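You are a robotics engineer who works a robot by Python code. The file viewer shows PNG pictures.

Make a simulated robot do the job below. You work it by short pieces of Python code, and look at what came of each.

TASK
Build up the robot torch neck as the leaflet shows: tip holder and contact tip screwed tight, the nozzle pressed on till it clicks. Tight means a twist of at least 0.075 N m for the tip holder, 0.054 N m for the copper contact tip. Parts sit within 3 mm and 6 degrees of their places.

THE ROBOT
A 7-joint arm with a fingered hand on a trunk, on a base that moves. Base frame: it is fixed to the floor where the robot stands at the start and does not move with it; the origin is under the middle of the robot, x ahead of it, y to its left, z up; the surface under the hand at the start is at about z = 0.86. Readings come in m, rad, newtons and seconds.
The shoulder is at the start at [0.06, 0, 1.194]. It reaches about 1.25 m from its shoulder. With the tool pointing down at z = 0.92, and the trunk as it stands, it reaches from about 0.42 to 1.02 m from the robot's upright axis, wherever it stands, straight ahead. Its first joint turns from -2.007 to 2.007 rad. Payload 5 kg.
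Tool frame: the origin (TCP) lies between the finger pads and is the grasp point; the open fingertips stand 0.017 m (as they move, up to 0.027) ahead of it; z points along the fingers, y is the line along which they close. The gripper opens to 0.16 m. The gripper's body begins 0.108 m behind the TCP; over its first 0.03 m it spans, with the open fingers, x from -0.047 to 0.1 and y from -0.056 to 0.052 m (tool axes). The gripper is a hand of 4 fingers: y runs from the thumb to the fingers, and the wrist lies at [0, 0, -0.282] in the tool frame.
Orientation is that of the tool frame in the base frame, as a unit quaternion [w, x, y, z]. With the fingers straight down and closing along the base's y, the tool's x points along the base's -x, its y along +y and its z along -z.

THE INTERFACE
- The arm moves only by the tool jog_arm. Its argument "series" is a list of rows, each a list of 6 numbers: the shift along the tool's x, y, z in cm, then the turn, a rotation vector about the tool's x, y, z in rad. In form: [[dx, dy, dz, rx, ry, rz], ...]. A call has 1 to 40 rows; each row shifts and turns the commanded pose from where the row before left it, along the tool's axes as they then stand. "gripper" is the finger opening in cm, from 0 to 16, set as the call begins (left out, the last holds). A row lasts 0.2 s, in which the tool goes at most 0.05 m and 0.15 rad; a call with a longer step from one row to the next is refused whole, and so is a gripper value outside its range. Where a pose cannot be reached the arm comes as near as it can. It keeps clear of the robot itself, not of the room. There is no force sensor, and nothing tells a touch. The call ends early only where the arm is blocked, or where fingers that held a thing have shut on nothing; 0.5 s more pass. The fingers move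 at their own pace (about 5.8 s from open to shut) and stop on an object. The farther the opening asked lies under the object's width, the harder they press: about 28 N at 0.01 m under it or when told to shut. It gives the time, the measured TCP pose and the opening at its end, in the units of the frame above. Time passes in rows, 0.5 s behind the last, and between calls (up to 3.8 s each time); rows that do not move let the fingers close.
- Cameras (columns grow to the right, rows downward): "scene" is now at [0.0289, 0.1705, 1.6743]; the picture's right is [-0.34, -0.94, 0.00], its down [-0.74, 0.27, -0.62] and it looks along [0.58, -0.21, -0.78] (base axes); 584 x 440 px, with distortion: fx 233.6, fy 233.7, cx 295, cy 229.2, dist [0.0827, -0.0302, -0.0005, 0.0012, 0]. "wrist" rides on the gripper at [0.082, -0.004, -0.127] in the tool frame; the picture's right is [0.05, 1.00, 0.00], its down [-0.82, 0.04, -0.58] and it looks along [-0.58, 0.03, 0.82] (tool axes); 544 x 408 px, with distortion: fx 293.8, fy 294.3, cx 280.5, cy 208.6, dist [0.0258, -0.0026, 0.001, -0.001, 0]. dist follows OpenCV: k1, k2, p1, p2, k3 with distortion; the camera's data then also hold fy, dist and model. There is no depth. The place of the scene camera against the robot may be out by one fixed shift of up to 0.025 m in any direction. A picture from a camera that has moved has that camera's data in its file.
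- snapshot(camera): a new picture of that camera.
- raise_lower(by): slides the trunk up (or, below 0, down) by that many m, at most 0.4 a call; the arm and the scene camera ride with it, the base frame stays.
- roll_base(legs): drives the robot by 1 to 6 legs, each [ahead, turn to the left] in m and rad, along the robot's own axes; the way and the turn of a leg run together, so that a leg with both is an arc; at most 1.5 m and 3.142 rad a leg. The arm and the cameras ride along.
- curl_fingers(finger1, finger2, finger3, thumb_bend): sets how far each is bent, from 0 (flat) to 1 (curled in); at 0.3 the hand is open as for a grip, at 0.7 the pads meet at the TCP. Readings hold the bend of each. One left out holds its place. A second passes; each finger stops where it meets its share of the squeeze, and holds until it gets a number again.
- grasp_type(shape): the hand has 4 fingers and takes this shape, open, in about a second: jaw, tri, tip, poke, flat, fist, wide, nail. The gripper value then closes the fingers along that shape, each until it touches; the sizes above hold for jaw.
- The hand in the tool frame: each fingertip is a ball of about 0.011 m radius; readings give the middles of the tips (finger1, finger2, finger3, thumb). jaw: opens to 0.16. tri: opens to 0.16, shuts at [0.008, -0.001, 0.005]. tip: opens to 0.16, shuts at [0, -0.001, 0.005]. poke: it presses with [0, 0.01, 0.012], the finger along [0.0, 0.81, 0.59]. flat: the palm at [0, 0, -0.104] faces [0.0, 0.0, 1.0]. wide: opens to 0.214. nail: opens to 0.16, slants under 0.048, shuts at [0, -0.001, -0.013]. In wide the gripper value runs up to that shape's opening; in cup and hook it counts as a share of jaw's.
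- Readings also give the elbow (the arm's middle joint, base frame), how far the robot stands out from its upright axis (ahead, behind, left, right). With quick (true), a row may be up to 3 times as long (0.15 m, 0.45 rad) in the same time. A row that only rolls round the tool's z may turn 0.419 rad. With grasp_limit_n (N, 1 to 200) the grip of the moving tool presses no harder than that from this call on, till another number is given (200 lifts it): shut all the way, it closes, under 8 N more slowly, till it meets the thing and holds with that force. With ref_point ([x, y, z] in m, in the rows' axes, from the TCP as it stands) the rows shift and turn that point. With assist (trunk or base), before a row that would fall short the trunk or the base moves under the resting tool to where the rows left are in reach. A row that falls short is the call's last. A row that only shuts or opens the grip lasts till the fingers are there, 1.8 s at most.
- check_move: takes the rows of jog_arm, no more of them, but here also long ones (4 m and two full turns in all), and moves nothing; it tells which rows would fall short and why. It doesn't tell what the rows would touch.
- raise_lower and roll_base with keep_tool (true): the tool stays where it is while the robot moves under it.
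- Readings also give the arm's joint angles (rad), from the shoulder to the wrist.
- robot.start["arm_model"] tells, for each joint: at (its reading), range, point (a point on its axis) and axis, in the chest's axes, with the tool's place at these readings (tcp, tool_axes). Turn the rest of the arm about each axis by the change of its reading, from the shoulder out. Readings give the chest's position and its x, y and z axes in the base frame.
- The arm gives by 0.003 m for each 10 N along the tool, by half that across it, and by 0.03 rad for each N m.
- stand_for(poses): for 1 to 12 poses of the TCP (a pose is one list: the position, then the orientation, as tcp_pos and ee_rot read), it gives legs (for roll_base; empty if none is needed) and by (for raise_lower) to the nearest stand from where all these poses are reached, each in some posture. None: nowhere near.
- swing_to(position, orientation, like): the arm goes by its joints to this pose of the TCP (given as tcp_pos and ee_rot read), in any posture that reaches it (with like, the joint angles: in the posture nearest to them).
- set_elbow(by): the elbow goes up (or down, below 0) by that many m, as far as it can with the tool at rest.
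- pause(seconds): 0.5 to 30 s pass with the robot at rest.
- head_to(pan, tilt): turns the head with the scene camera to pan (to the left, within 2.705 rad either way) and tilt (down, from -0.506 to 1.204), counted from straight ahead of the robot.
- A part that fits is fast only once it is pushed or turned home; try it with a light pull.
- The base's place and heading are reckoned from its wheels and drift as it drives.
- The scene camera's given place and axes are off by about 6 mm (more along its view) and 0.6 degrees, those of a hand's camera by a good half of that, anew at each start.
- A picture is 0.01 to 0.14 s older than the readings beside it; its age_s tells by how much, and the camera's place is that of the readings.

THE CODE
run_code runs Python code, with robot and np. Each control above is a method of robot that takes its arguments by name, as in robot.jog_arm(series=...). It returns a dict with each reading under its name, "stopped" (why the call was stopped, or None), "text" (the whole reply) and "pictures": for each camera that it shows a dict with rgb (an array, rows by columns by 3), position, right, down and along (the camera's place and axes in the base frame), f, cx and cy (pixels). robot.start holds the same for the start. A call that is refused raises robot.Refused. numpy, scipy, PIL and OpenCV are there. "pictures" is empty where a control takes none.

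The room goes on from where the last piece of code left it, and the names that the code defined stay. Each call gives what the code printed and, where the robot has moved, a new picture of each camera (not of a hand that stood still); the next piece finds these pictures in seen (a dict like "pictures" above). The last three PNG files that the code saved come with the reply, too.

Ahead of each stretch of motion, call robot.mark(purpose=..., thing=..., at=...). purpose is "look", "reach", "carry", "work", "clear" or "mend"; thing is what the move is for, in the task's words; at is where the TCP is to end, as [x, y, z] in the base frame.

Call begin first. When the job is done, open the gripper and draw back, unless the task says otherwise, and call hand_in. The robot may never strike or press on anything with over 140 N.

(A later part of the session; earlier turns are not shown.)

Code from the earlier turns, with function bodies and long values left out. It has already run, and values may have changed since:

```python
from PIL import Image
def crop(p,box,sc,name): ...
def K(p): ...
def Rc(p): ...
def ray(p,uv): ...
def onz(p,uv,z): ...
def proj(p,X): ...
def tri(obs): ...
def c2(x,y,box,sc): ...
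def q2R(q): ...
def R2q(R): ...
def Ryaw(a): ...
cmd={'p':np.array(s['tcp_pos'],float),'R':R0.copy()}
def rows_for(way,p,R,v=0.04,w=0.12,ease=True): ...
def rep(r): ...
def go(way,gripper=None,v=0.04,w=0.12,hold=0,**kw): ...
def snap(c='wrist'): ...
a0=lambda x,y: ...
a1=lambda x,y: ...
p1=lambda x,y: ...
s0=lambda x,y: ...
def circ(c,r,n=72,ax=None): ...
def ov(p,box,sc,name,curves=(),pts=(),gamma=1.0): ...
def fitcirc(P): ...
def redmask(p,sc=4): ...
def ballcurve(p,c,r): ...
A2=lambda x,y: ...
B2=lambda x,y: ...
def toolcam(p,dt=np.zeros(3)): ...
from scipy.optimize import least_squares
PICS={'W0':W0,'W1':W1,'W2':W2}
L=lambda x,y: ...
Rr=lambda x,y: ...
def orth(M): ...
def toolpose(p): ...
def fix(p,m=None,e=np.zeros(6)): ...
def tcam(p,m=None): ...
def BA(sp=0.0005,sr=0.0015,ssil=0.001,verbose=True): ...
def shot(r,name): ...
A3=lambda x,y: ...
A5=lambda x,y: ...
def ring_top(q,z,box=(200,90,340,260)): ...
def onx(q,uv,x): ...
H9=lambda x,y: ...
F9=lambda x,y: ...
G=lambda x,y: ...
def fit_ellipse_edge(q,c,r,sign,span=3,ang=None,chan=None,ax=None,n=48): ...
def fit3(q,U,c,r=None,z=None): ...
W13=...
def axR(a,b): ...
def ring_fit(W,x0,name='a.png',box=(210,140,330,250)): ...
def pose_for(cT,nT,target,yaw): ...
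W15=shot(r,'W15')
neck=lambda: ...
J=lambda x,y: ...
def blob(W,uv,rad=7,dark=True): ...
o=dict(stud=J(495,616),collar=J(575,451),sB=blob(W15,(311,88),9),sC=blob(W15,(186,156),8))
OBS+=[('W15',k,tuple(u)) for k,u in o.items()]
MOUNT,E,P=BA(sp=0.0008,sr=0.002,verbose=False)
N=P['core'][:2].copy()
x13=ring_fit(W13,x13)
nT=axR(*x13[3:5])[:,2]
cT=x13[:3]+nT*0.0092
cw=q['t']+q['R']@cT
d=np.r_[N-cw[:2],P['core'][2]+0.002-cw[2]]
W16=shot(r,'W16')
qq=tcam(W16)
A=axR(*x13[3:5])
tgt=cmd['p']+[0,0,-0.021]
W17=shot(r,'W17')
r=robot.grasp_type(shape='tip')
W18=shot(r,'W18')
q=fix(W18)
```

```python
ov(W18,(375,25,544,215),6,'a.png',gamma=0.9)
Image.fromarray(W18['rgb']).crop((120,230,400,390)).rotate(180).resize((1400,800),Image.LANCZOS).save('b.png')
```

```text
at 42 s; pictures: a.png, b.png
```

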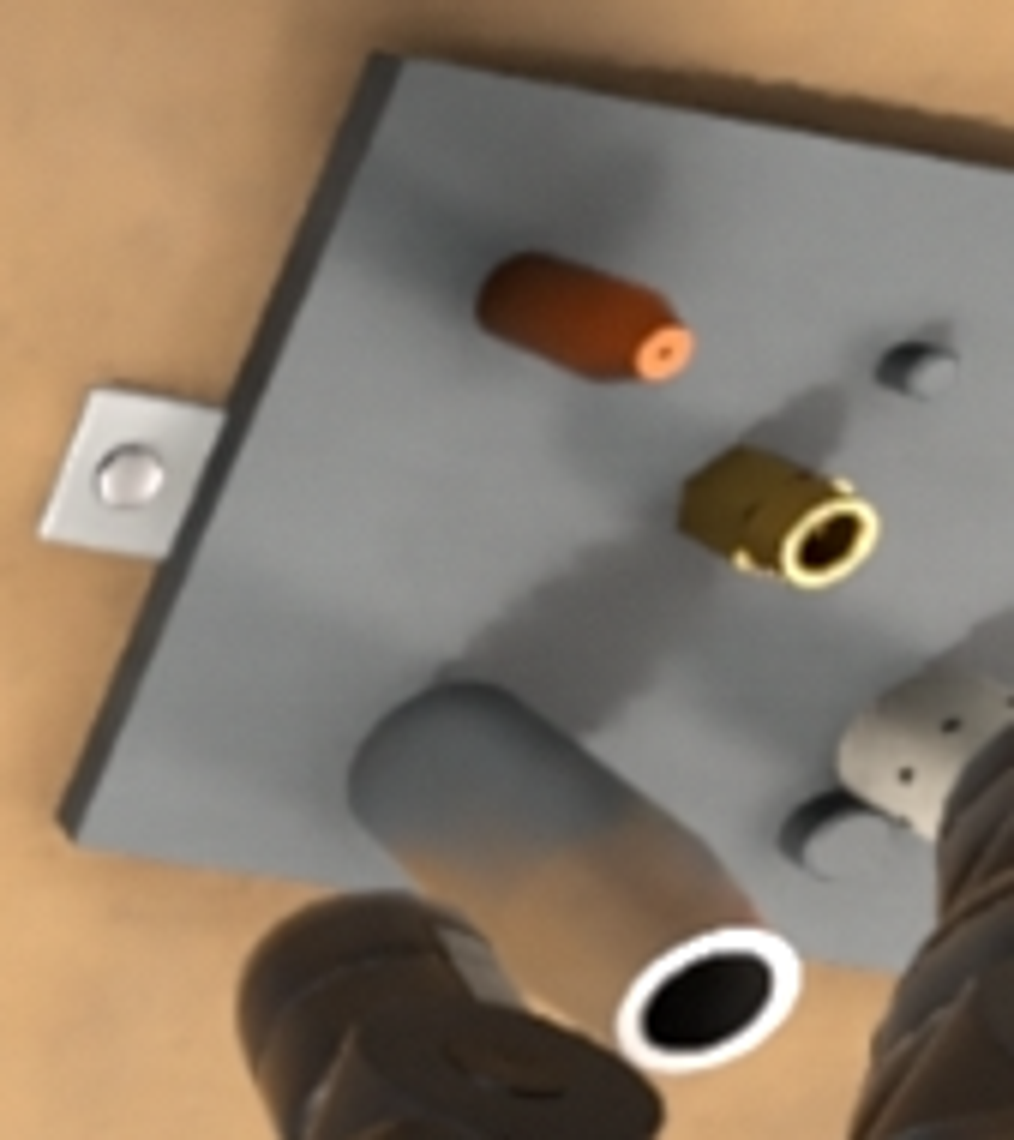

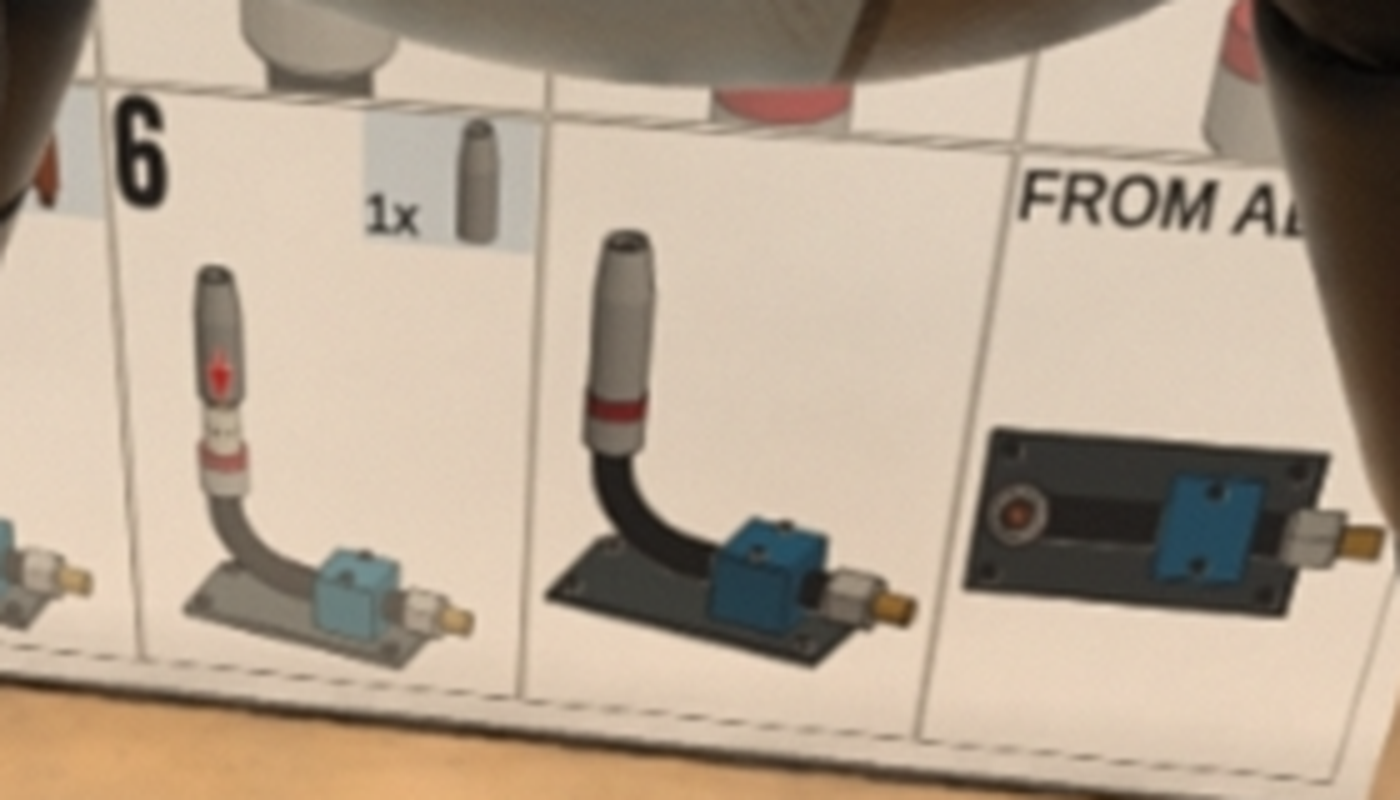

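```python
Ka=lambda x,y:c2(x,y,(375,25),6);Kb=lambda x,y:c2(x,y,(80,30),5);Kc=lambda x,y:c2(x,y,(215,110),10)
PICS['W18']=W18;PICS['W17']=W17;PICS['W16']=W16
OBS+=[('W18',k,u) for k,u in dict(tip=Ka(665,353),peg=Ka(934,371),hold=Ka(830,542),noz=Ka(709,1000),corner=Ka(78,842),c4=Ka(404,57),stud=Kc(502,558),core=Kc(508,481),sB=Kb(1022,217),sC=Kb(372,466),sD=Kb(353,233),sE=Kb(207,65)).items()]
OBS+=[('W1','noz',p1(381,806)),('W0','sD',a0(442,199)),('W0','sE',a0(270,97))]
OBS+=[('W17','stud',c2(451,722,(190,120),7)),('W17','sD',tuple(blob(W17,(154,124),10)))]
OBS+=[('W16','stud',c2(489,717,(210,120),9)),('W16','sD',tuple(blob(W16,(170,116),9))),('W16','sC',tuple(blob(W16,(179.5,160.5),8)))]
MOUNT,E,P=BA(sp=0.0007,sr=0.0015);N=P['stud'][:2].copy()
C={k:fix(PICS[k],MOUNT,E[k]) for k in PICS}
print('leaflet foot',onz(C['W18'],(129,227),0.859),onz(C['W18'],(420,256),0.859))
print('leaflet mid',tri([(C['W18'],(400-1018/5-.5,390-150/5-.5)),(C['W0'],(440-305/5-.5,390-668/5-.5))]))
for y in (1.3,1.6,2.0,2.4):
    rows,_,_=rows_for([([*N,1.02],Ryaw(y))]+[([*N,1.0],Ryaw(y-k)) for k in range(1,9)],cmd['p'],cmd['R'],v=1,w=0.41)
    print(y,len(rows),robot.check_move(series=rows)['text'][:400])
```

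```text
cost 59.50647308666855 147 mount [-0.0024  0.0066 -0.0029 -0.0017  0.0045  0.0024] sd [0.0005 0.0005 0.0008 0.0015 0.002  0.0017] rad [0.01  0.013]
W0 [-0.0001 -0.0002  0.0002 -0.0009  0.0005 -0.0004] [ 0.6646 -0.2888  1.1637]
W1 [ 0.0003  0.001   0.0003  0.0013 -0.0003  0.0004] [0.6249 0.1293 1.1103]
W2 [ 0.001  -0.0001 -0.0006 -0.0003  0.0007 -0.0005] [0.6202 0.2149 0.9349]
W3 [-0.0001 -0.0004 -0.0001 -0.0004 -0.      0.0007] [0.6223 0.222  0.8972]
W5 [-0.     -0.0002  0.0001 -0.0001 -0.0003  0.0011] [0.6136 0.2476 0.8986]
W9 [ 0.0002 -0.0009  0.0007  0.0001 -0.0002 -0.0021] [0.6233 0.2214 0.9369]
W10 [-0.0012 -0.0004 -0.0003 -0.0002  0.0007 -0.0008] [0.6243 0.2211 0.9004]
W11 [ 0.0001  0.0014  0.0009  0.0007 -0.      0.0008] [0.6226 0.2171 0.8832]
W15 [-0.0004  0.0003 -0.0003 -0.0002  0.0008  0.0007] [ 0.6416 -0.0613  0.9976]
W18 [-0.0003  0.0005  0.0002  0.0017  0.0003 -0.0021] [ 0.6428 -0.0591  1.0194]
W17 [ 0.0006 -0.0005 -0.0001 -0.0015 -0.0007  0.0015] [ 0.6412 -0.0612  0.9629]
W16 [-0.     -0.0001 -0.001  -0.     -0.0006  0.0005] [ 0.6418 -0.0608  0.9846]
c2 [0.7188 0.2417 0.8704] [0.0007 0.0005 0.001 ]
c3 [0.6004 0.2558 0.8704] [0.0005 0.0006 0.001 ]
c4 [0.5789 0.0777 0.8702] [0.0005 0.0006 0.0009]
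collar [ 0.6424 -0.0613  0.9594] [0.0005 0.0005 0.0009]
core [ 0.6424 -0.0614  0.9803] [0.0005 0.0005 0.0009]
corner [0.6971 0.0638 0.8704] [0.0006 0.0005 0.0009]
dif [0.6709 0.1969 0.9005] [0.0006 0.0005 0.001 ]
hold [0.6335 0.1475 0.8951] [0.0005 0.0005 0.0009]
noz [0.6794 0.1205 0.9473] [0.0006 0.0006 0.001 ]
peg [0.6144 0.1637 0.8786] [0.0005 0.0005 0.001 ]
red [0.6217 0.2236 0.8781] [0.0008 0.0006 0.0018]
sA [ 0.673  -0.0569  0.8696] [0.0006 0.0006 0.001 ]
sB [ 0.6137 -0.0496  0.8696] [0.0006 0.0006 0.001 ]
sC [ 0.6493 -0.1556  0.9087] [0.0006 0.0006 0.001 ]
sD [ 0.6129 -0.151   0.908 ] [0.0006 0.0006 0.001 ]
sE [ 0.5973 -0.1846  0.87  ] [0.0007 0.0007 0.0012]
stud [ 0.6424 -0.0613  0.9908] [0.0005 0.0005 0.0009]
tab [0.6367 0.0582 0.8642] [0.0006 0.0006 0.001 ]
tip [0.6072 0.1042 0.9081] [0.0005 0.0005 0.0009]
leaflet foot [ 0.8019 -0.2331  0.859 ] [0.8359 0.1475 0.859 ]
leaflet mid (array([ 0.8769, -0.1301,  0.984 ]), [array([0.15, 0.37]), array([-0.16, -0.24])])
1.3 28 would fall short: row 26, 27, 28 (row 26: joint 7 at its end (1 is at the shoulder); short by 0.0 m and 0.279 rad; another posture of the arm reaches the last pose; with assist the robot looks for a place from which the rows are in reach)
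fingertips at the last pose, as now bent (base frame): [[0.665, 0.065, 1.015], [0.678, 0.021, 0.994], [0.719, 0.039, 1.013], [0.605, -0.144, 0.995]]
1.6 28 would fall short: row 27, 28 (row 27: joint 7 at its end (1 is at the shoulder); short by 0.0 m and 0.314 rad; another posture of the arm reaches the last pose; with assist the robot looks for a place from which the rows are in reach)
fingertips at the last pose, as now bent (base frame): [[0.627, 0.066, 1.015], [0.653, 0.029, 0.994], [0.686, 0.057, 1.013], [0.631, -0.151, 0.995]]
2.0 29 would fall short: row 29 (row 29: joint 7 at its end (1 is at the shoulder); short by 0.0 m and 0.244 rad; another posture of the arm reaches the last pose; with assist the robot looks for a place from which the rows are in reach)
fingertips at the last pose, as now bent (base frame): [[0.579, 0.05, 1.015], [0.617, 0.025, 0.994], [0.637, 0.065, 1.013], [0.667, -0.148, 0.995]]
2.4 30 every row is in reach
fingertips at the last pose, as now bent (base frame): [[0.541, 0.016, 1.015], [0.585, 0.009, 0.994], [0.588, 0.053, 1.013], [0.7, -0.131, 0.995]]
at 42 s; pictures: scene, wrist
```

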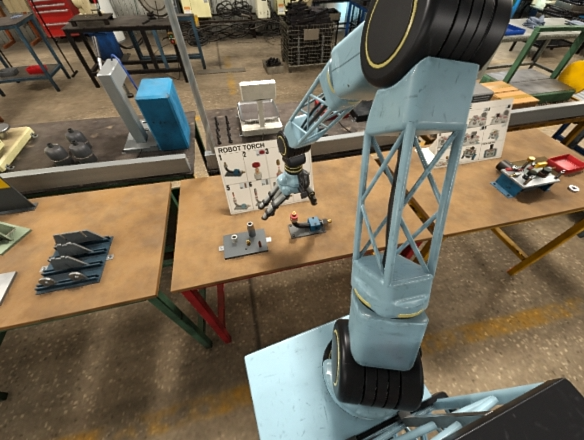

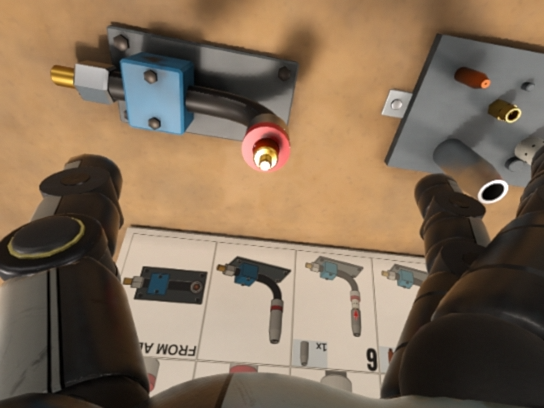

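```python
for u in [(742,444),(682,486),(679,527)]:
    d=onz(C['W18'],Ka(*u),0.8704)-P['hold'];print(np.hypot(*d[:2]),np.degrees(np.arctan2(d[1],d[0])))
H=P['hold'][:2]
robot.mark(purpose='reach',thing='tip holder',at=[float(H[0]),float(H[1]),0.889])
r=go([([0.636,0.09,1.0],Ryaw(0.2),0.014),([H[0],H[1]-0.005,0.965],Ryaw(0.26),0.012),([H[0]-0.0004,H[1],0.918],None,0.007)],gripper=2.6)
W19=shot(r,'W19');q=fix(W19)
ov(q,(190,110,350,250),7,'a.png',[circ(P['hold'],0.006),circ([*H,0.8704],0.0078),circ(P['peg'],0.003)],gamma=0.8);
```

```text
0.0068365621739372665 -174.97983641831908
0.006756640358825044 -93.09837544289448
0.007239889782456661 -36.903758290385056
# 22 t 47.3 stop None tcp [0.6323 0.1486 0.92  ] err mm [-0.8  1.1  2. ] rot err [ 0.002   0.0003 -0.0014] w 0.0271 q [0.073, 0.651, 0.403, 2.004, -0.45, 0.572, -1.189]
W19 tool [0.634  0.1481 0.9194] minus cmd [0.81 0.51 1.39] rot [ 0.0024 -0.0003 -0.0034] tips [0.0003, 0.0241, 0.006] [0.0005, -0.0257, 0.004]
at 47 s; pictures: scene, wrist, a.png
```

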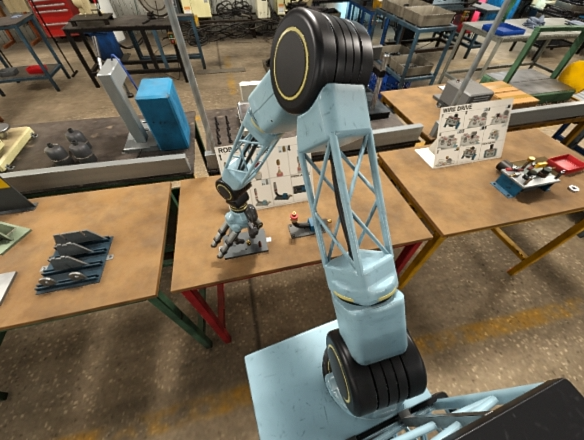

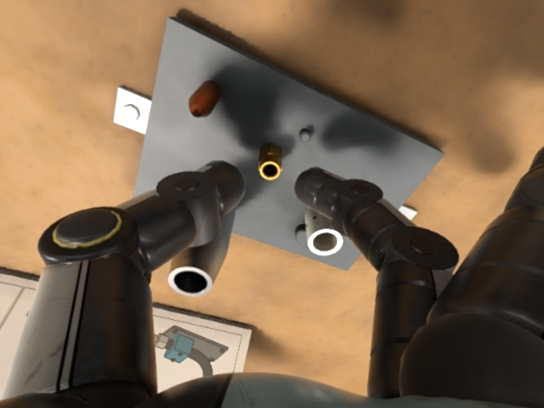

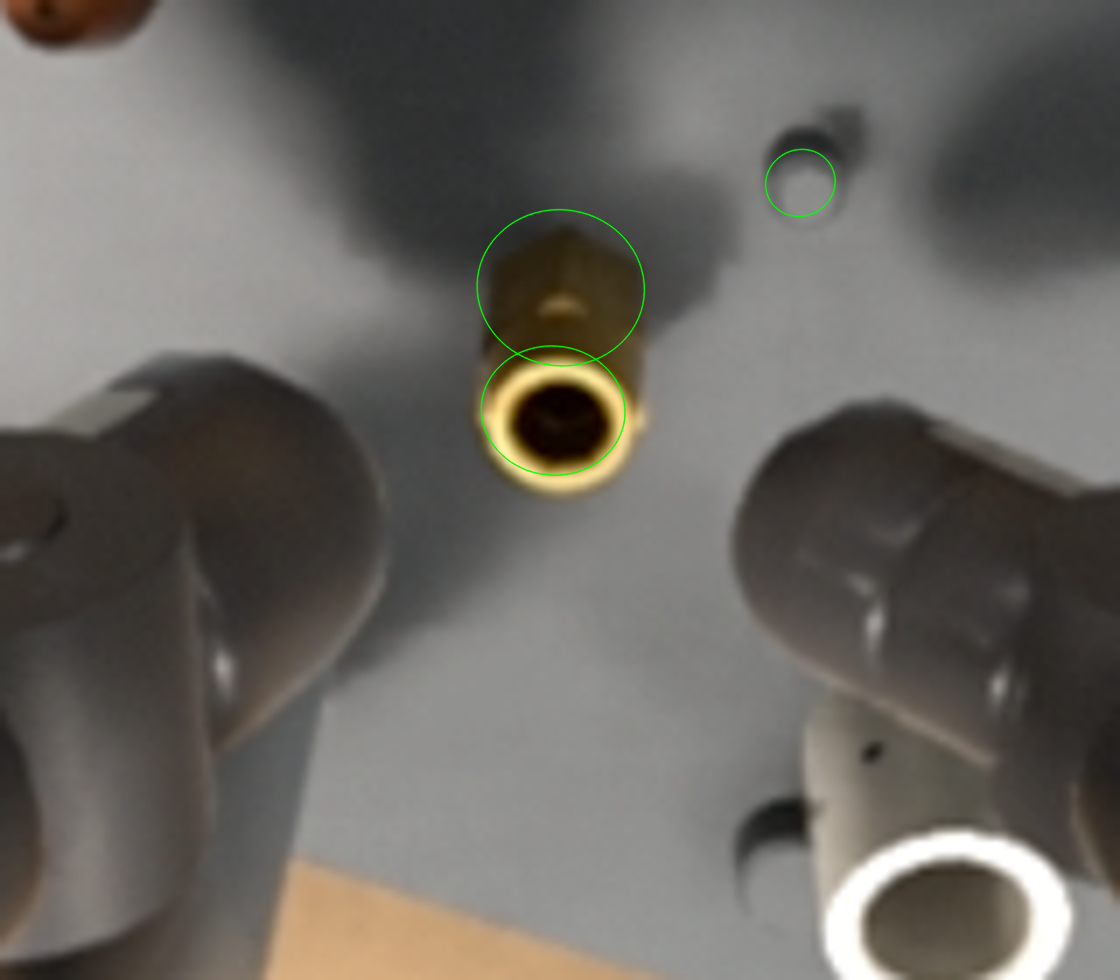

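```python
def locate(W,obs,sp=0.0008,sr=0.002):
    ks=list(obs)
    def f(e): return np.r_[((np.atleast_2d(proj(fix(W,MOUNT,e),[P[k] for k in ks]))-np.array([obs[k] for k in ks]))/0.3).ravel(),e[:3]/sp,e[3:]/sr]
    so=least_squares(f,np.zeros(6),x_scale=1e-3);q=fix(W,MOUNT,so.x)
    print('locate',np.round(so.x*1000,2),'res',np.round(np.abs(so.fun[:-6]).max()*0.3,2),'tool-cmd',np.round((q['t']-cmd['p'])*1000,2));return q
M=lambda x,y:c2(x,y,(190,110),7)
o=dict(hold=M(561,423),peg=M(806,191),dif=M(947,921),noz=(190.3,280.3),c4=(168,17.5),c3=(444,153.5))
q=locate(W19,o);hc=onz(q,o['hold'],P['hold'][2]);print(hc-q['t'])
d=hc-q['t'];tgt=cmd['p']+[d[0],d[1],0.889-q['t'][2]];print(tgt)
assert np.abs(d[:2]).max()<0.003
r=go([([tgt[0],tgt[1],0.908],None,0.01),(tgt,None,0.006)])
W20=shot(r,'W20');ov(W20,(190,130,350,260),7,'a.png',gamma=0.8);
```

```text
locate [-0.69 -0.84 -0.15 -1.8  -0.06 -0.9 ] res 0.5 tool-cmd [ 0.13 -0.33  1.24]
[ 0.0003  0.0004 -0.0242]
[0.6335 0.1479 0.8878]
# 23 t 48.9 stop None tcp [0.6332 0.148  0.8904] err mm [-0.3  0.1  2.6] rot err [ 0.0022 -0.0017 -0.0014] w 0.0272 q [0.045, 0.698, 0.37, 2.002, -0.478, 0.525, -1.162]
W20 tool [0.633  0.1476 0.8903] minus cmd [-0.46 -0.34  2.52] rot [ 0.0024 -0.0042 -0.0028] tips [0.0011, 0.0246, 0.0063] [0.0001, -0.0247, 0.0039]
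at 49 s; pictures: scene, wrist, a.png
```

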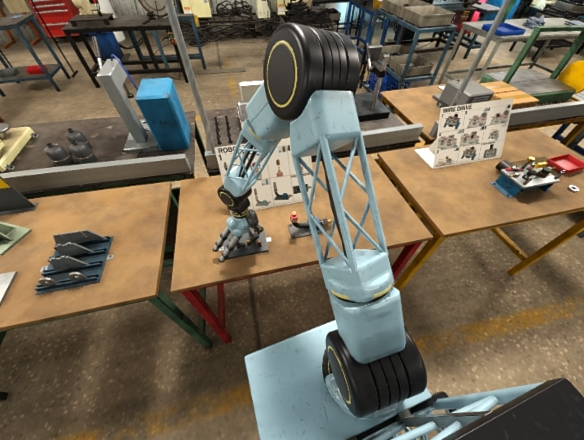

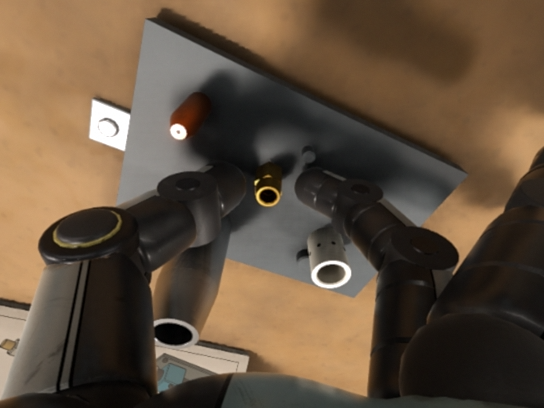

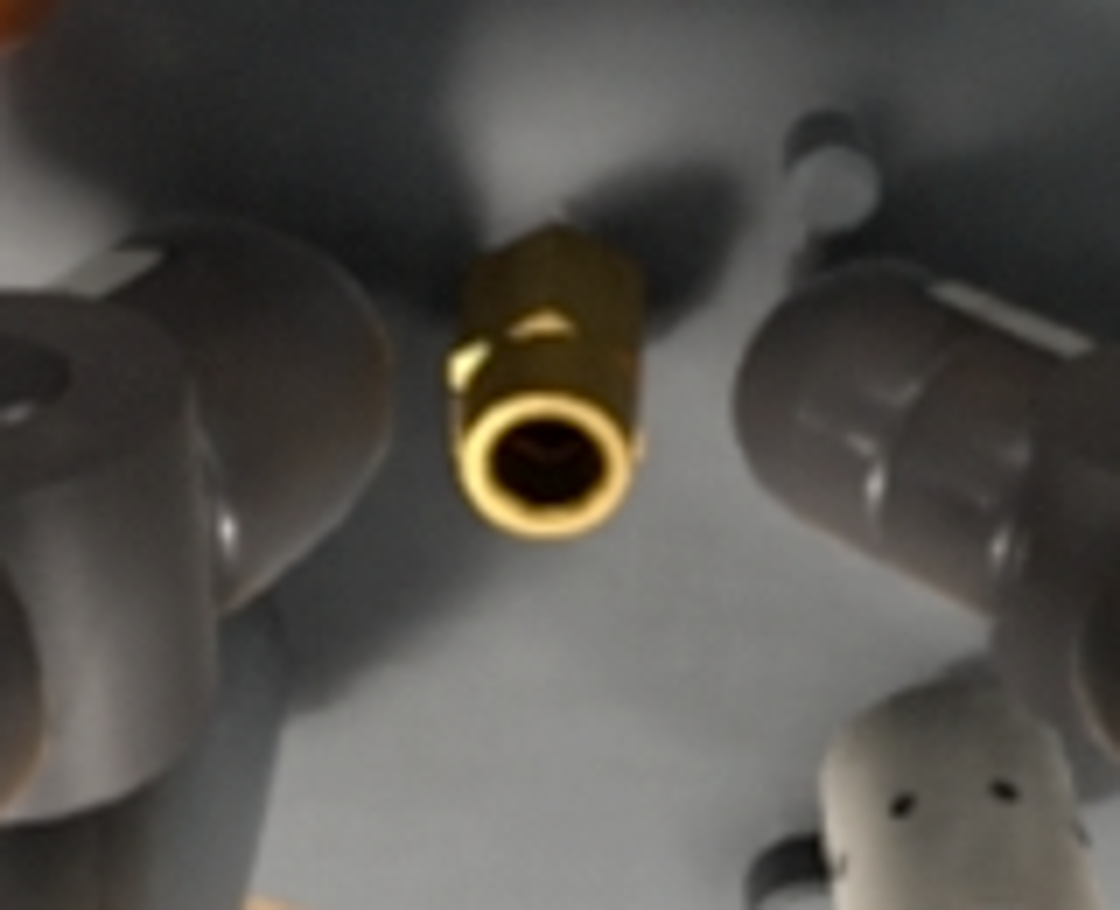

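```python
M2=lambda x,y:c2(x,y,(190,130),7)
o=dict(hold=M2(547,466),peg=M2(833,188),dif=(330.5,274),noz=(176,332),c4=(145,19),c3=(467,173.5),tip=(178.3,131))
q=locate(W20,o)
PICS.update(W19=W19,W20=W20)
OBS+=[('W20',k,o[k]) for k in ('hold','peg')]+[('W19',k,u) for k,u in dict(hold=M(561,423),peg=M(806,191),dif=M(947,921)).items()]
T=lambda q,X:q['R'].T@(np.array(X)-q['t'])
ht=T(q,P['hold']);print('holder top in tool',ht)
qq=tcam(W20)
for rr in (0.007,0.0075,0.008): print(rr,onx(qq,M2(549,312),ht[0]+rr),onx(qq,M2(557,222),ht[0]+rr))
def hexa(c,r,a0,ax=None):
    t=a0+np.arange(7)*np.pi/3;Pp=np.stack([r*np.cos(t),r*np.sin(t),0*t],1)
    return np.array(c)+(Pp if ax is None else Pp@ax.T)
ov(qq,(230,145,310,225),13,'a.png',[circ(ht,0.006),circ(ht,0.0042),hexa(ht+[0,0,0.009],0.0075,0),hexa(ht+[0,0,0.024],0.0075,0)],gamma=0.6);
```

```text
locate [ 0.65 -0.2   0.22  2.87 -1.44 -3.63] res 2.42 tool-cmd [ 0.19 -0.54  2.74]
holder top in tool [ 0.0001  0.0002 -0.0046]
0.007 [ 0.0071 -0.0003  0.0051] [ 0.0071 -0.0001  0.0202]
0.0075 [ 0.0076 -0.0003  0.0042] [ 0.0076 -0.0001  0.0192]
0.008 [ 0.0081 -0.0003  0.0033] [ 0.0081 -0.0001  0.0182]
at 49 s; pictures: a.png
```

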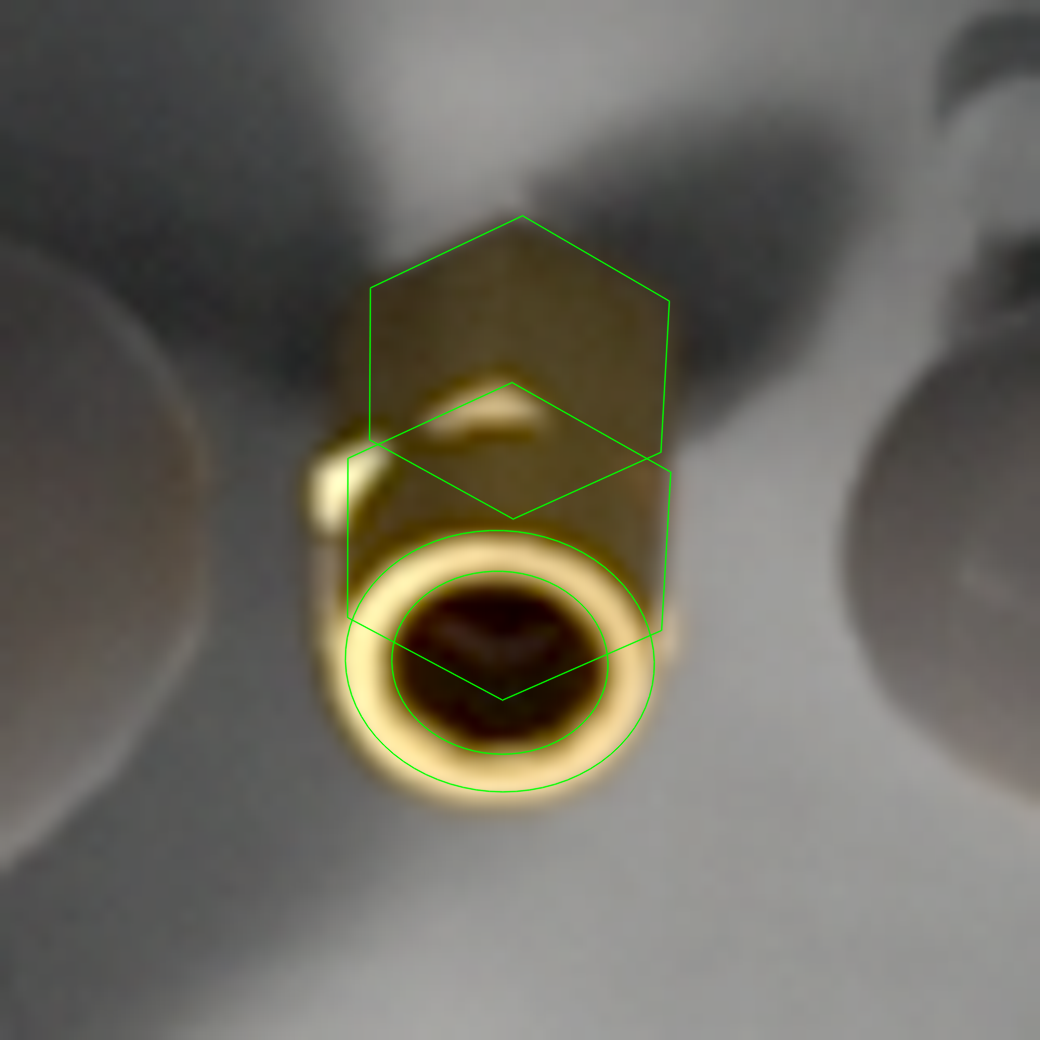

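```python
print({k:np.round(proj(q,P[k])-o[k],1) for k in o})
r=go([(cmd['p']+[0,0,0.001],None)],gripper=0,hold=1,grasp_limit_n=10)
W21=shot(r,'W21');i1=ov(W21,(230,145,310,225),8,None,gamma=0.6)
robot.mark(purpose='carry',thing='tip holder',at=[float(N[0]),float(N[1]),1.01])
if 0.008<r['width']<0.016:
    r=go([(cmd['p']+[0,0,0.024],None,0.006)])
    W22=shot(r,'W22');i2=ov(W22,(230,145,310,225),8,None,gamma=0.6);i1=np.hstack([i1,i2])
Image.fromarray(i1).save('a.png')
```

```text
{'hold': array([ 0.3, -0.5]), 'peg': array([-0. ,  0.4]), 'dif': array([ 0.3, -1.6]), 'noz': array([-2.4,  1. ]), 'c4': array([1.2, 0. ]), 'c3': array([-0.1, -1.1]), 'tip': array([0.8, 1. ])}
# 24 t 49.7 stop None tcp [0.6333 0.1481 0.8906] err mm [-0.2  0.2  1.8] rot err [ 0.0022 -0.0017 -0.0014] w 0.0151 q [0.047, 0.696, 0.372, 2.0, -0.478, 0.527, -1.164]
W21 tool [0.6332 0.1476 0.8905] minus cmd [-0.32 -0.3   1.73] rot [ 0.0023 -0.003  -0.0023] tips [-0.0004, 0.0173, 0.006] [0.0005, -0.0198, 0.0039]
# 25 t 51.0 stop None tcp [0.633  0.1479 0.9133] err mm [-0.5 -0.   0.5] rot err [ 0.0022 -0.0017 -0.0014] w 0.0108 q [0.068, 0.66, 0.398, 2.002, -0.456, 0.564, -1.183]
W22 tool [0.6338 0.1494 0.9136] minus cmd [0.3  1.48 0.86] rot [ 0.0031 -0.0031 -0.0025] tips [-0.0003, 0.0146, 0.0063] [0.0005, -0.0182, 0.0027]
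at 51 s; pictures: scene, wrist, a.png
```

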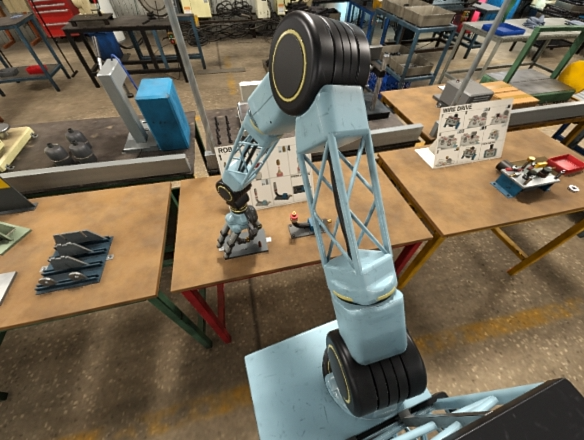

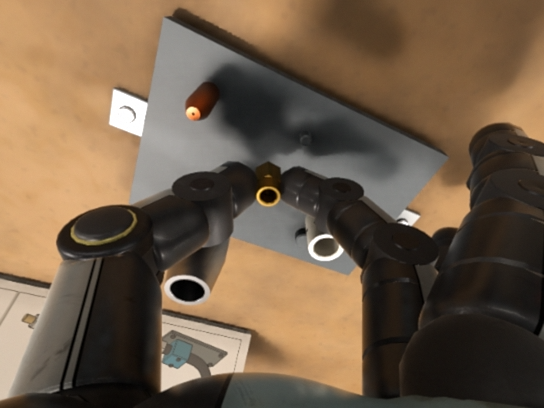

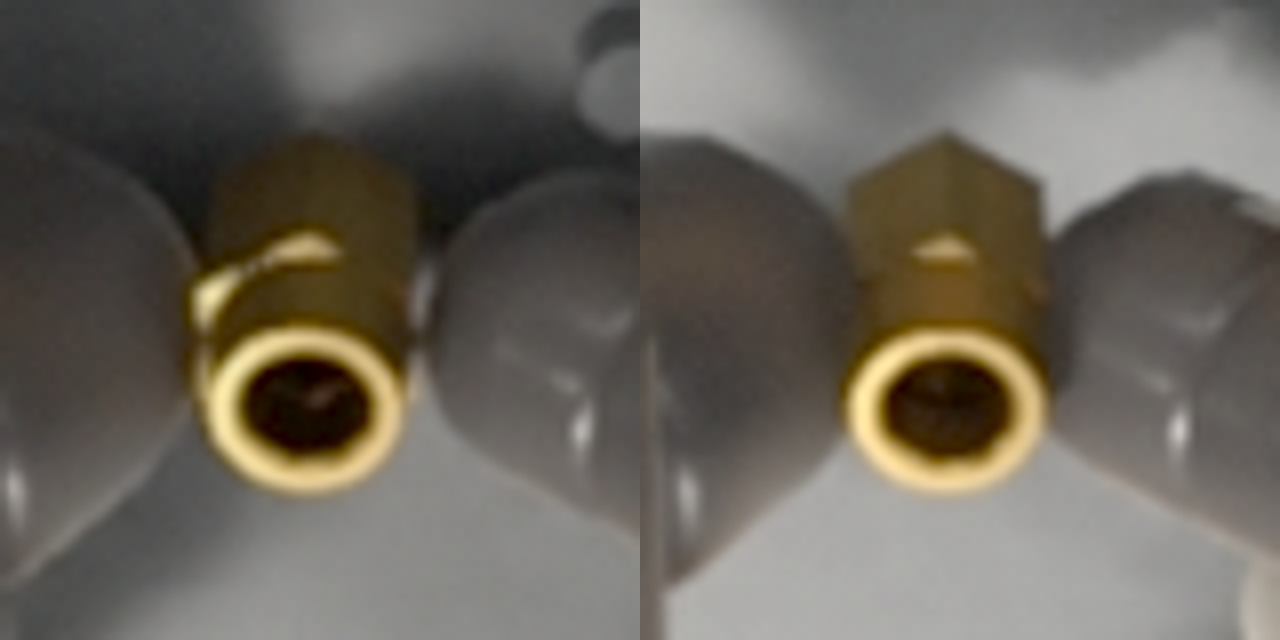

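```python
M3=lambda x,y:c2(x,y,(230,145),8)
qq=tcam(W22);hT=onz(qq,M3(307,410),-0.0046);nT=np.array([0,-0.034,1.]);nT/=np.linalg.norm(nT);bT=hT+0.0243*nT;print(hT,bT)
pp,RR=pose_for(bT,nT,[*N,P['stud'][2]+0.02],2.0)
robot.mark(purpose='carry',thing='tip holder',at=[float(v) for v in pp-[0,0,0.02]])
r=go([(cmd['p']+[0,0,0.055],None,0.02),([0.634,0.125,0.995],Ryaw(0.5),0.02,0.12),([0.641,-0.045,1.035],Ryaw(1.75),0.025,0.14),(pp,RR,0.008,0.12)])
W23=shot(r,'W23');q=fix(W23)
def neckm(): return [circ([*N,P['collar'][2]],0.016),circ([*N,P['core'][2]],0.0075),circ([*N,P['core'][2]],0.0035),circ([*N,P['stud'][2]],0.0035)]
def Tw(q,C): return q['t']+np.array(C)@q['R'].T
def holdm(q):
    A=axR(-np.arcsin(nT[1]),np.arcsin(nT[0]));return [Tw(q,circ(hT,0.0064,ax=A)),Tw(q,hexa(bT,0.008,0,A))]
ov(q,(225,115,315,225),10,'a.png',neckm()+holdm(q));
```

```text
[-0.      0.0002 -0.0046] [-0.     -0.0007  0.0197]
# 26 t 55.0 stop None tcp [ 0.6406 -0.0603  1.0302] err mm [-1.9  1.1 -0.3] rot err [-0.0008 -0.0023  0.0011] w 0.0108 q [0.915, 0.742, 1.103, 1.969, -0.815, 1.002, -2.974]
W23 tool [ 0.6426 -0.0613  1.03  ] minus cmd [ 0.16  0.04 -0.51] rot [ 0.0015 -0.0004  0.0017] tips [-0.0003, 0.0146, 0.0063] [0.0005, -0.0182, 0.0027]
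at 55 s; pictures: scene, wrist, a.png
```

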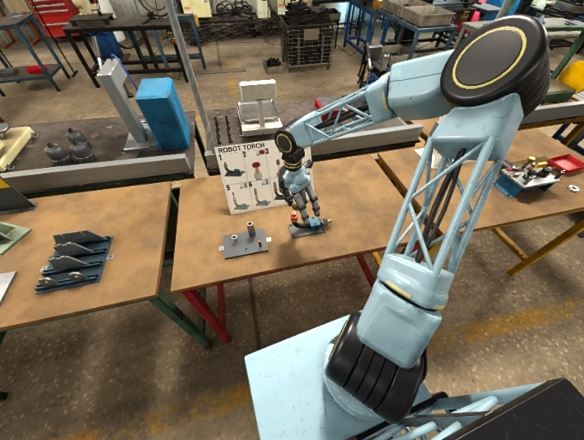

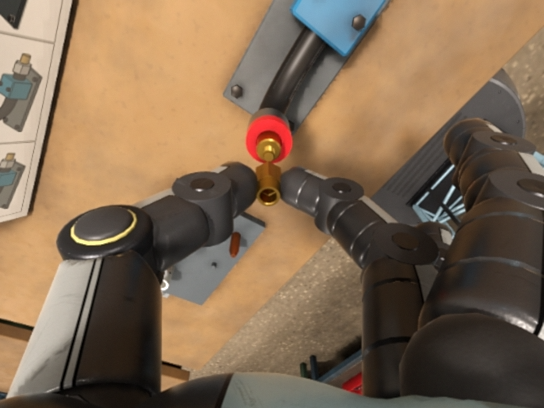

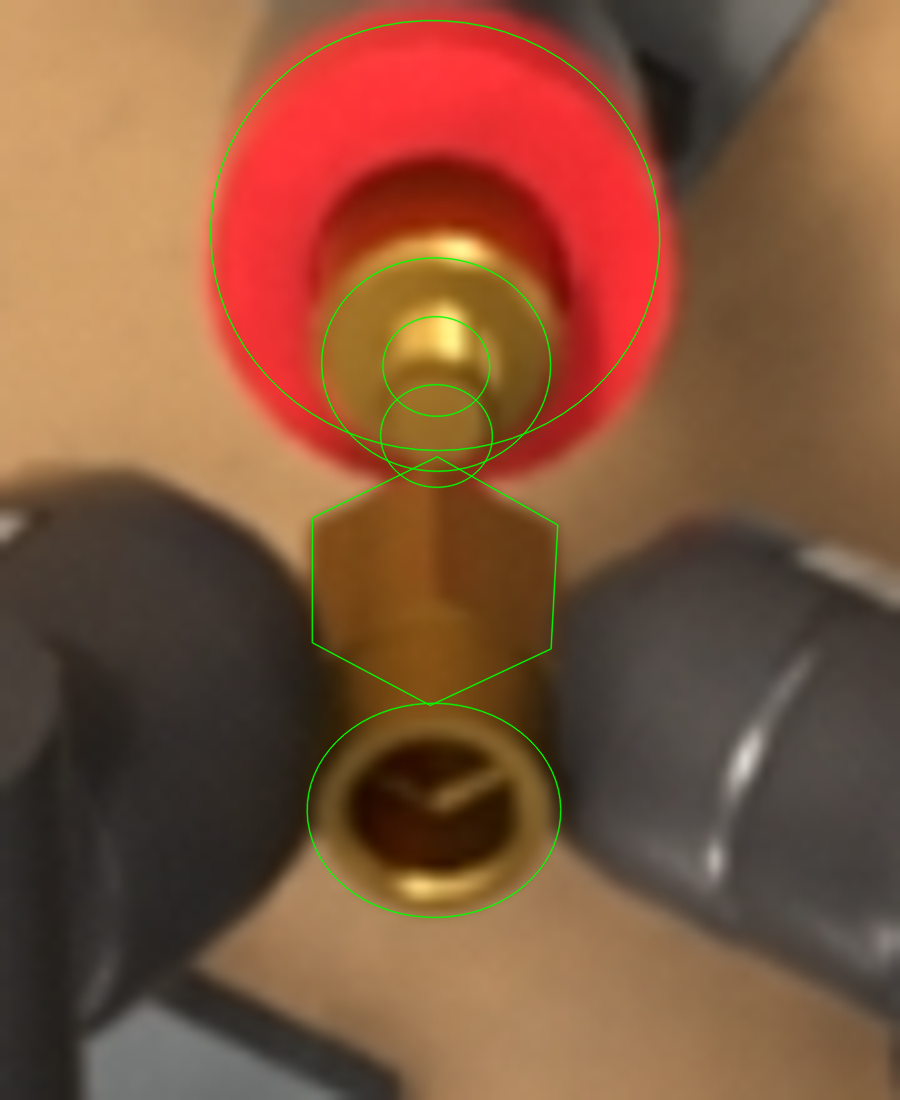

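```python
M4=lambda x,y:c2(x,y,(225,115),10)
def ringcentre(q,ang=[(0,60),(120,230),(310,360)],c=None):
    c=np.array([*N,P['collar'][2]+0.0095]) if c is None else c
    for _ in range(2):
        U=fit_ellipse_edge(q,c,0.016,-1,3,ang,[1,-2,1]);x,sd=fit3(q,U,c,0.016,c[2]);c=np.array([x[0],x[1],c[2]])
    print('ring',x,sd);return tuple(proj(q,c))
PICS['W23']=W23
o=dict(stud=M4(439,418),core=M4(440,348),sA=tuple(blob(W23,(237,91),7)),sD=tuple(blob(W23,(358,22),9)),ring=ringcentre(q))
print({k:np.round(proj(q,P[k])-o[k],1) for k in o if k in P})
OBS+=[('W23',k,u) for k,u in o.items()]+[('W18','ring',ringcentre(C['W18']))]
MOUNT,E,P=BA(sp=0.0007,sr=0.0015,verbose=False);N=P['stud'][:2].copy();print(MOUNT,E['W23'],{k:P[k] for k in ('stud','core','collar','ring','hold','c2')})
q=fix(W23,MOUNT,E['W23']);q20=fix(W20,MOUNT,E['W20']);print('holder top in tool at pick',T(q20,P['hold']))
hT=onz(tcam(W22),M3(307,410),T(q20,P['hold'])[2]);bT=hT+0.0243*nT
print(bT,'bottom - stud',Tw(q,bT)-P['stud'],'tool-cmd',q['t']-cmd['p'])
ov(q,(225,115,315,225),10,'a.png',neckm()+holdm(q));
```

```text
ring [ 0.6429 -0.063   0.016 ] 0.343
{'stud': array([-0.3,  1.8]), 'core': array([-0.4,  1.8]), 'sA': array([-1.3,  0. ]), 'sD': array([-1.6, -0.8])}
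ring [ 0.6421 -0.0618  0.0163] 0.324
[-0.0029  0.0068 -0.003  -0.0005  0.0078  0.0035] [-0.0001  0.0004  0.0007 -0.0002 -0.0014  0.0012] {'stud': array([ 0.6426, -0.0617,  0.9905]), 'core': array([ 0.6426, -0.0617,  0.9799]), 'collar': array([ 0.6425, -0.0616,  0.9591]), 'ring': array([ 0.6427, -0.0621,  0.9676]), 'hold': array([0.6336, 0.1475, 0.8949]), 'c2': array([0.7187, 0.2415, 0.87  ])}
holder top in tool at pick [ 0.0001 -0.     -0.0048]
[ 0.0001 -0.0007  0.0194] bottom - stud [0.0001 0.0007 0.0208] tool-cmd [0.     0.0004 0.0002]
at 55 s; pictures: a.png
```

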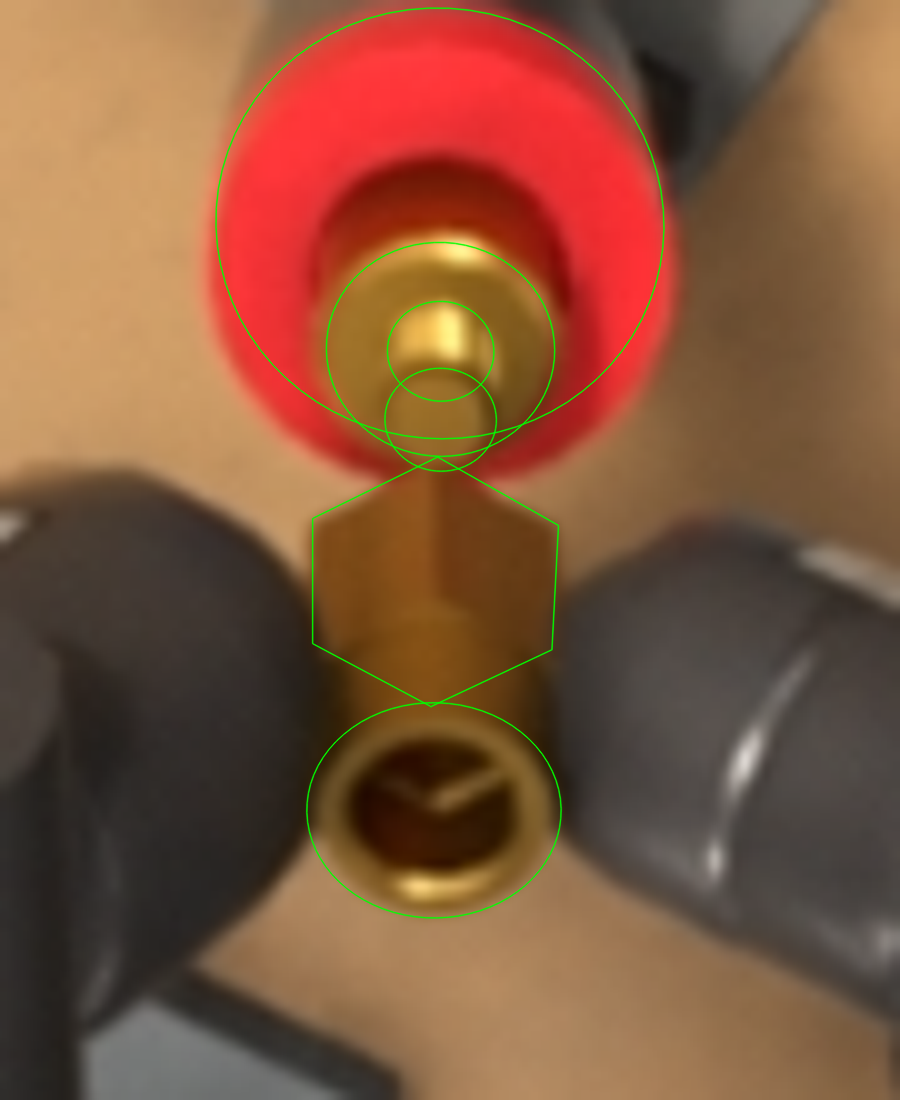

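```python
r=go([(cmd['p']+[-0.0001,-0.0007,-0.019],None,0.005)])
W24=shot(r,'W24')
def axis_model(gap):
    A=axR(-np.arcsin(nT[1]),np.arcsin(nT[0]));zs=P['stud'][2]
    c=lambda z:bT+nT*(gap+zs-z)
    return [circ(hT,0.0064,ax=A),hexa(bT,0.008,0,A),circ(c(P['core'][2]),0.008,ax=A),circ(c(P['core'][2]),0.0035,ax=A),circ(c(P['collar'][2]+0.009),0.016,ax=A),circ(c(P['collar'][2]-0.018),0.016,ax=A)]
i1=ov(tcam(W24),(230,105,310,215),8,None,axis_model(0.0018));i2=ov(W24,(230,105,310,215),8,None);Image.fromarray(np.hstack([i1,i2])).save('a.png')
q=fix(W24);o=dict(ring=ringcentre(q),sA=tuple(blob(W24,proj(q,P['sA']),7)),sD=tuple(blob(W24,proj(q,P['sD']),9)))
q=locate(W24,o);print(Tw(q,bT)-P['stud'])
```

```text
# 27 t 56.2 stop None tcp [ 0.6422 -0.0615  1.0111] err mm [-0.2  0.6 -0.4] rot err [-0.0013  0.0005  0.0028] w 0.0108 q [0.923, 0.801, 1.126, 1.974, -0.887, 1.012, -2.922]
W24 tool [ 0.6423 -0.0614  1.011 ] minus cmd [-0.06  0.7  -0.56] rot [0.0008 0.0019 0.0007] tips [-0.0003, 0.0146, 0.0063] [0.0005, -0.0182, 0.0027]
ring [ 0.6421 -0.0627  0.0158] 0.444
locate [ 1.25 -0.5   1.27 -1.51 -3.79  2.16] res 0.55 tool-cmd [1.19 0.2  0.71]
[ 0.0011 -0.0003  0.0023]
at 56 s; pictures: scene, wrist, a.png
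```

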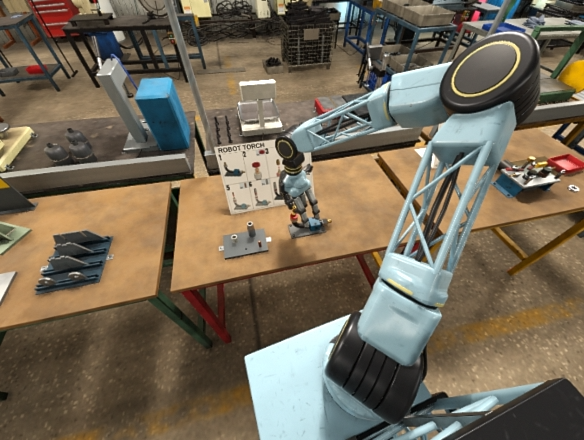

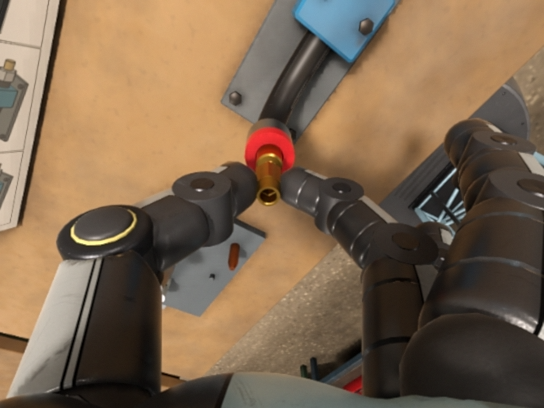

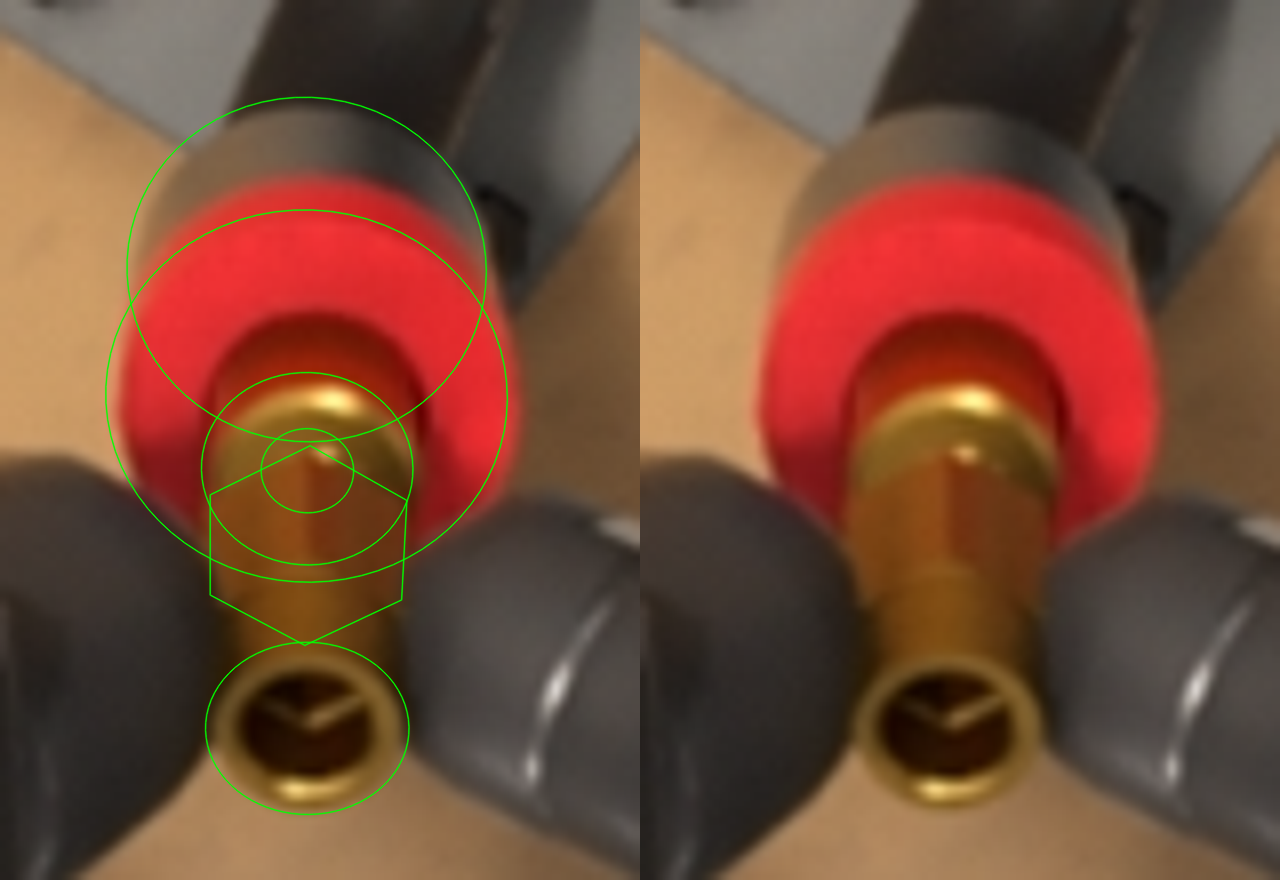

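```python
r=go([(cmd['p']+[-0.0009,0.0002,-0.0007],None,0.005),(cmd['p']+[-0.0009,0.0002,-0.006],None,0.0018)])
W25=shot(r,'W25')
def two(W,gap,name='a.png',box=(230,105,310,215),sc=8,gamma=1):
    i1=ov(tcam(W),box,sc,None,axis_model(gap),gamma=gamma);i2=ov(W,box,sc,None,gamma=gamma);Image.fromarray(np.hstack([i1,i2])).save(name)
two(W25,-0.004)
def nloc(W,ks=('sA','sD')):
    q=fix(W);o=dict(ring=ringcentre(q))
    for k in ks: o[k]=tuple(blob(W,proj(q,P[k]),0.0075*294/np.linalg.norm(P[k]-q['position'])*1.15))
    return locate(W,o)
q=nloc(W25);print(Tw(q,bT)-P['stud'])
```

```text
# 28 t 57.2 stop None tcp [ 0.6411 -0.0616  1.0063] err mm [-0.4  0.3  0.8] rot err [-0.0013  0.0005  0.0028] w 0.0108 q [0.918, 0.806, 1.117, 1.979, -0.895, 1.004, -2.915]
W25 tool [ 0.6411 -0.0609  1.005 ] minus cmd [-0.38  1.   -0.53] rot [0.0018 0.0009 0.0014] tips [-0.0003, 0.0146, 0.0063] [0.0005, -0.0182, 0.0027]
ring [ 0.6425 -0.0641  0.0156] 0.515
locate [ 1.16  0.3   1.6  -3.77 -3.57  8.63] res 1.45 tool-cmd [0.78 1.3  1.07]
[-0.0002  0.001  -0.0034]
at 57 s; pictures: scene, wrist, a.png
```

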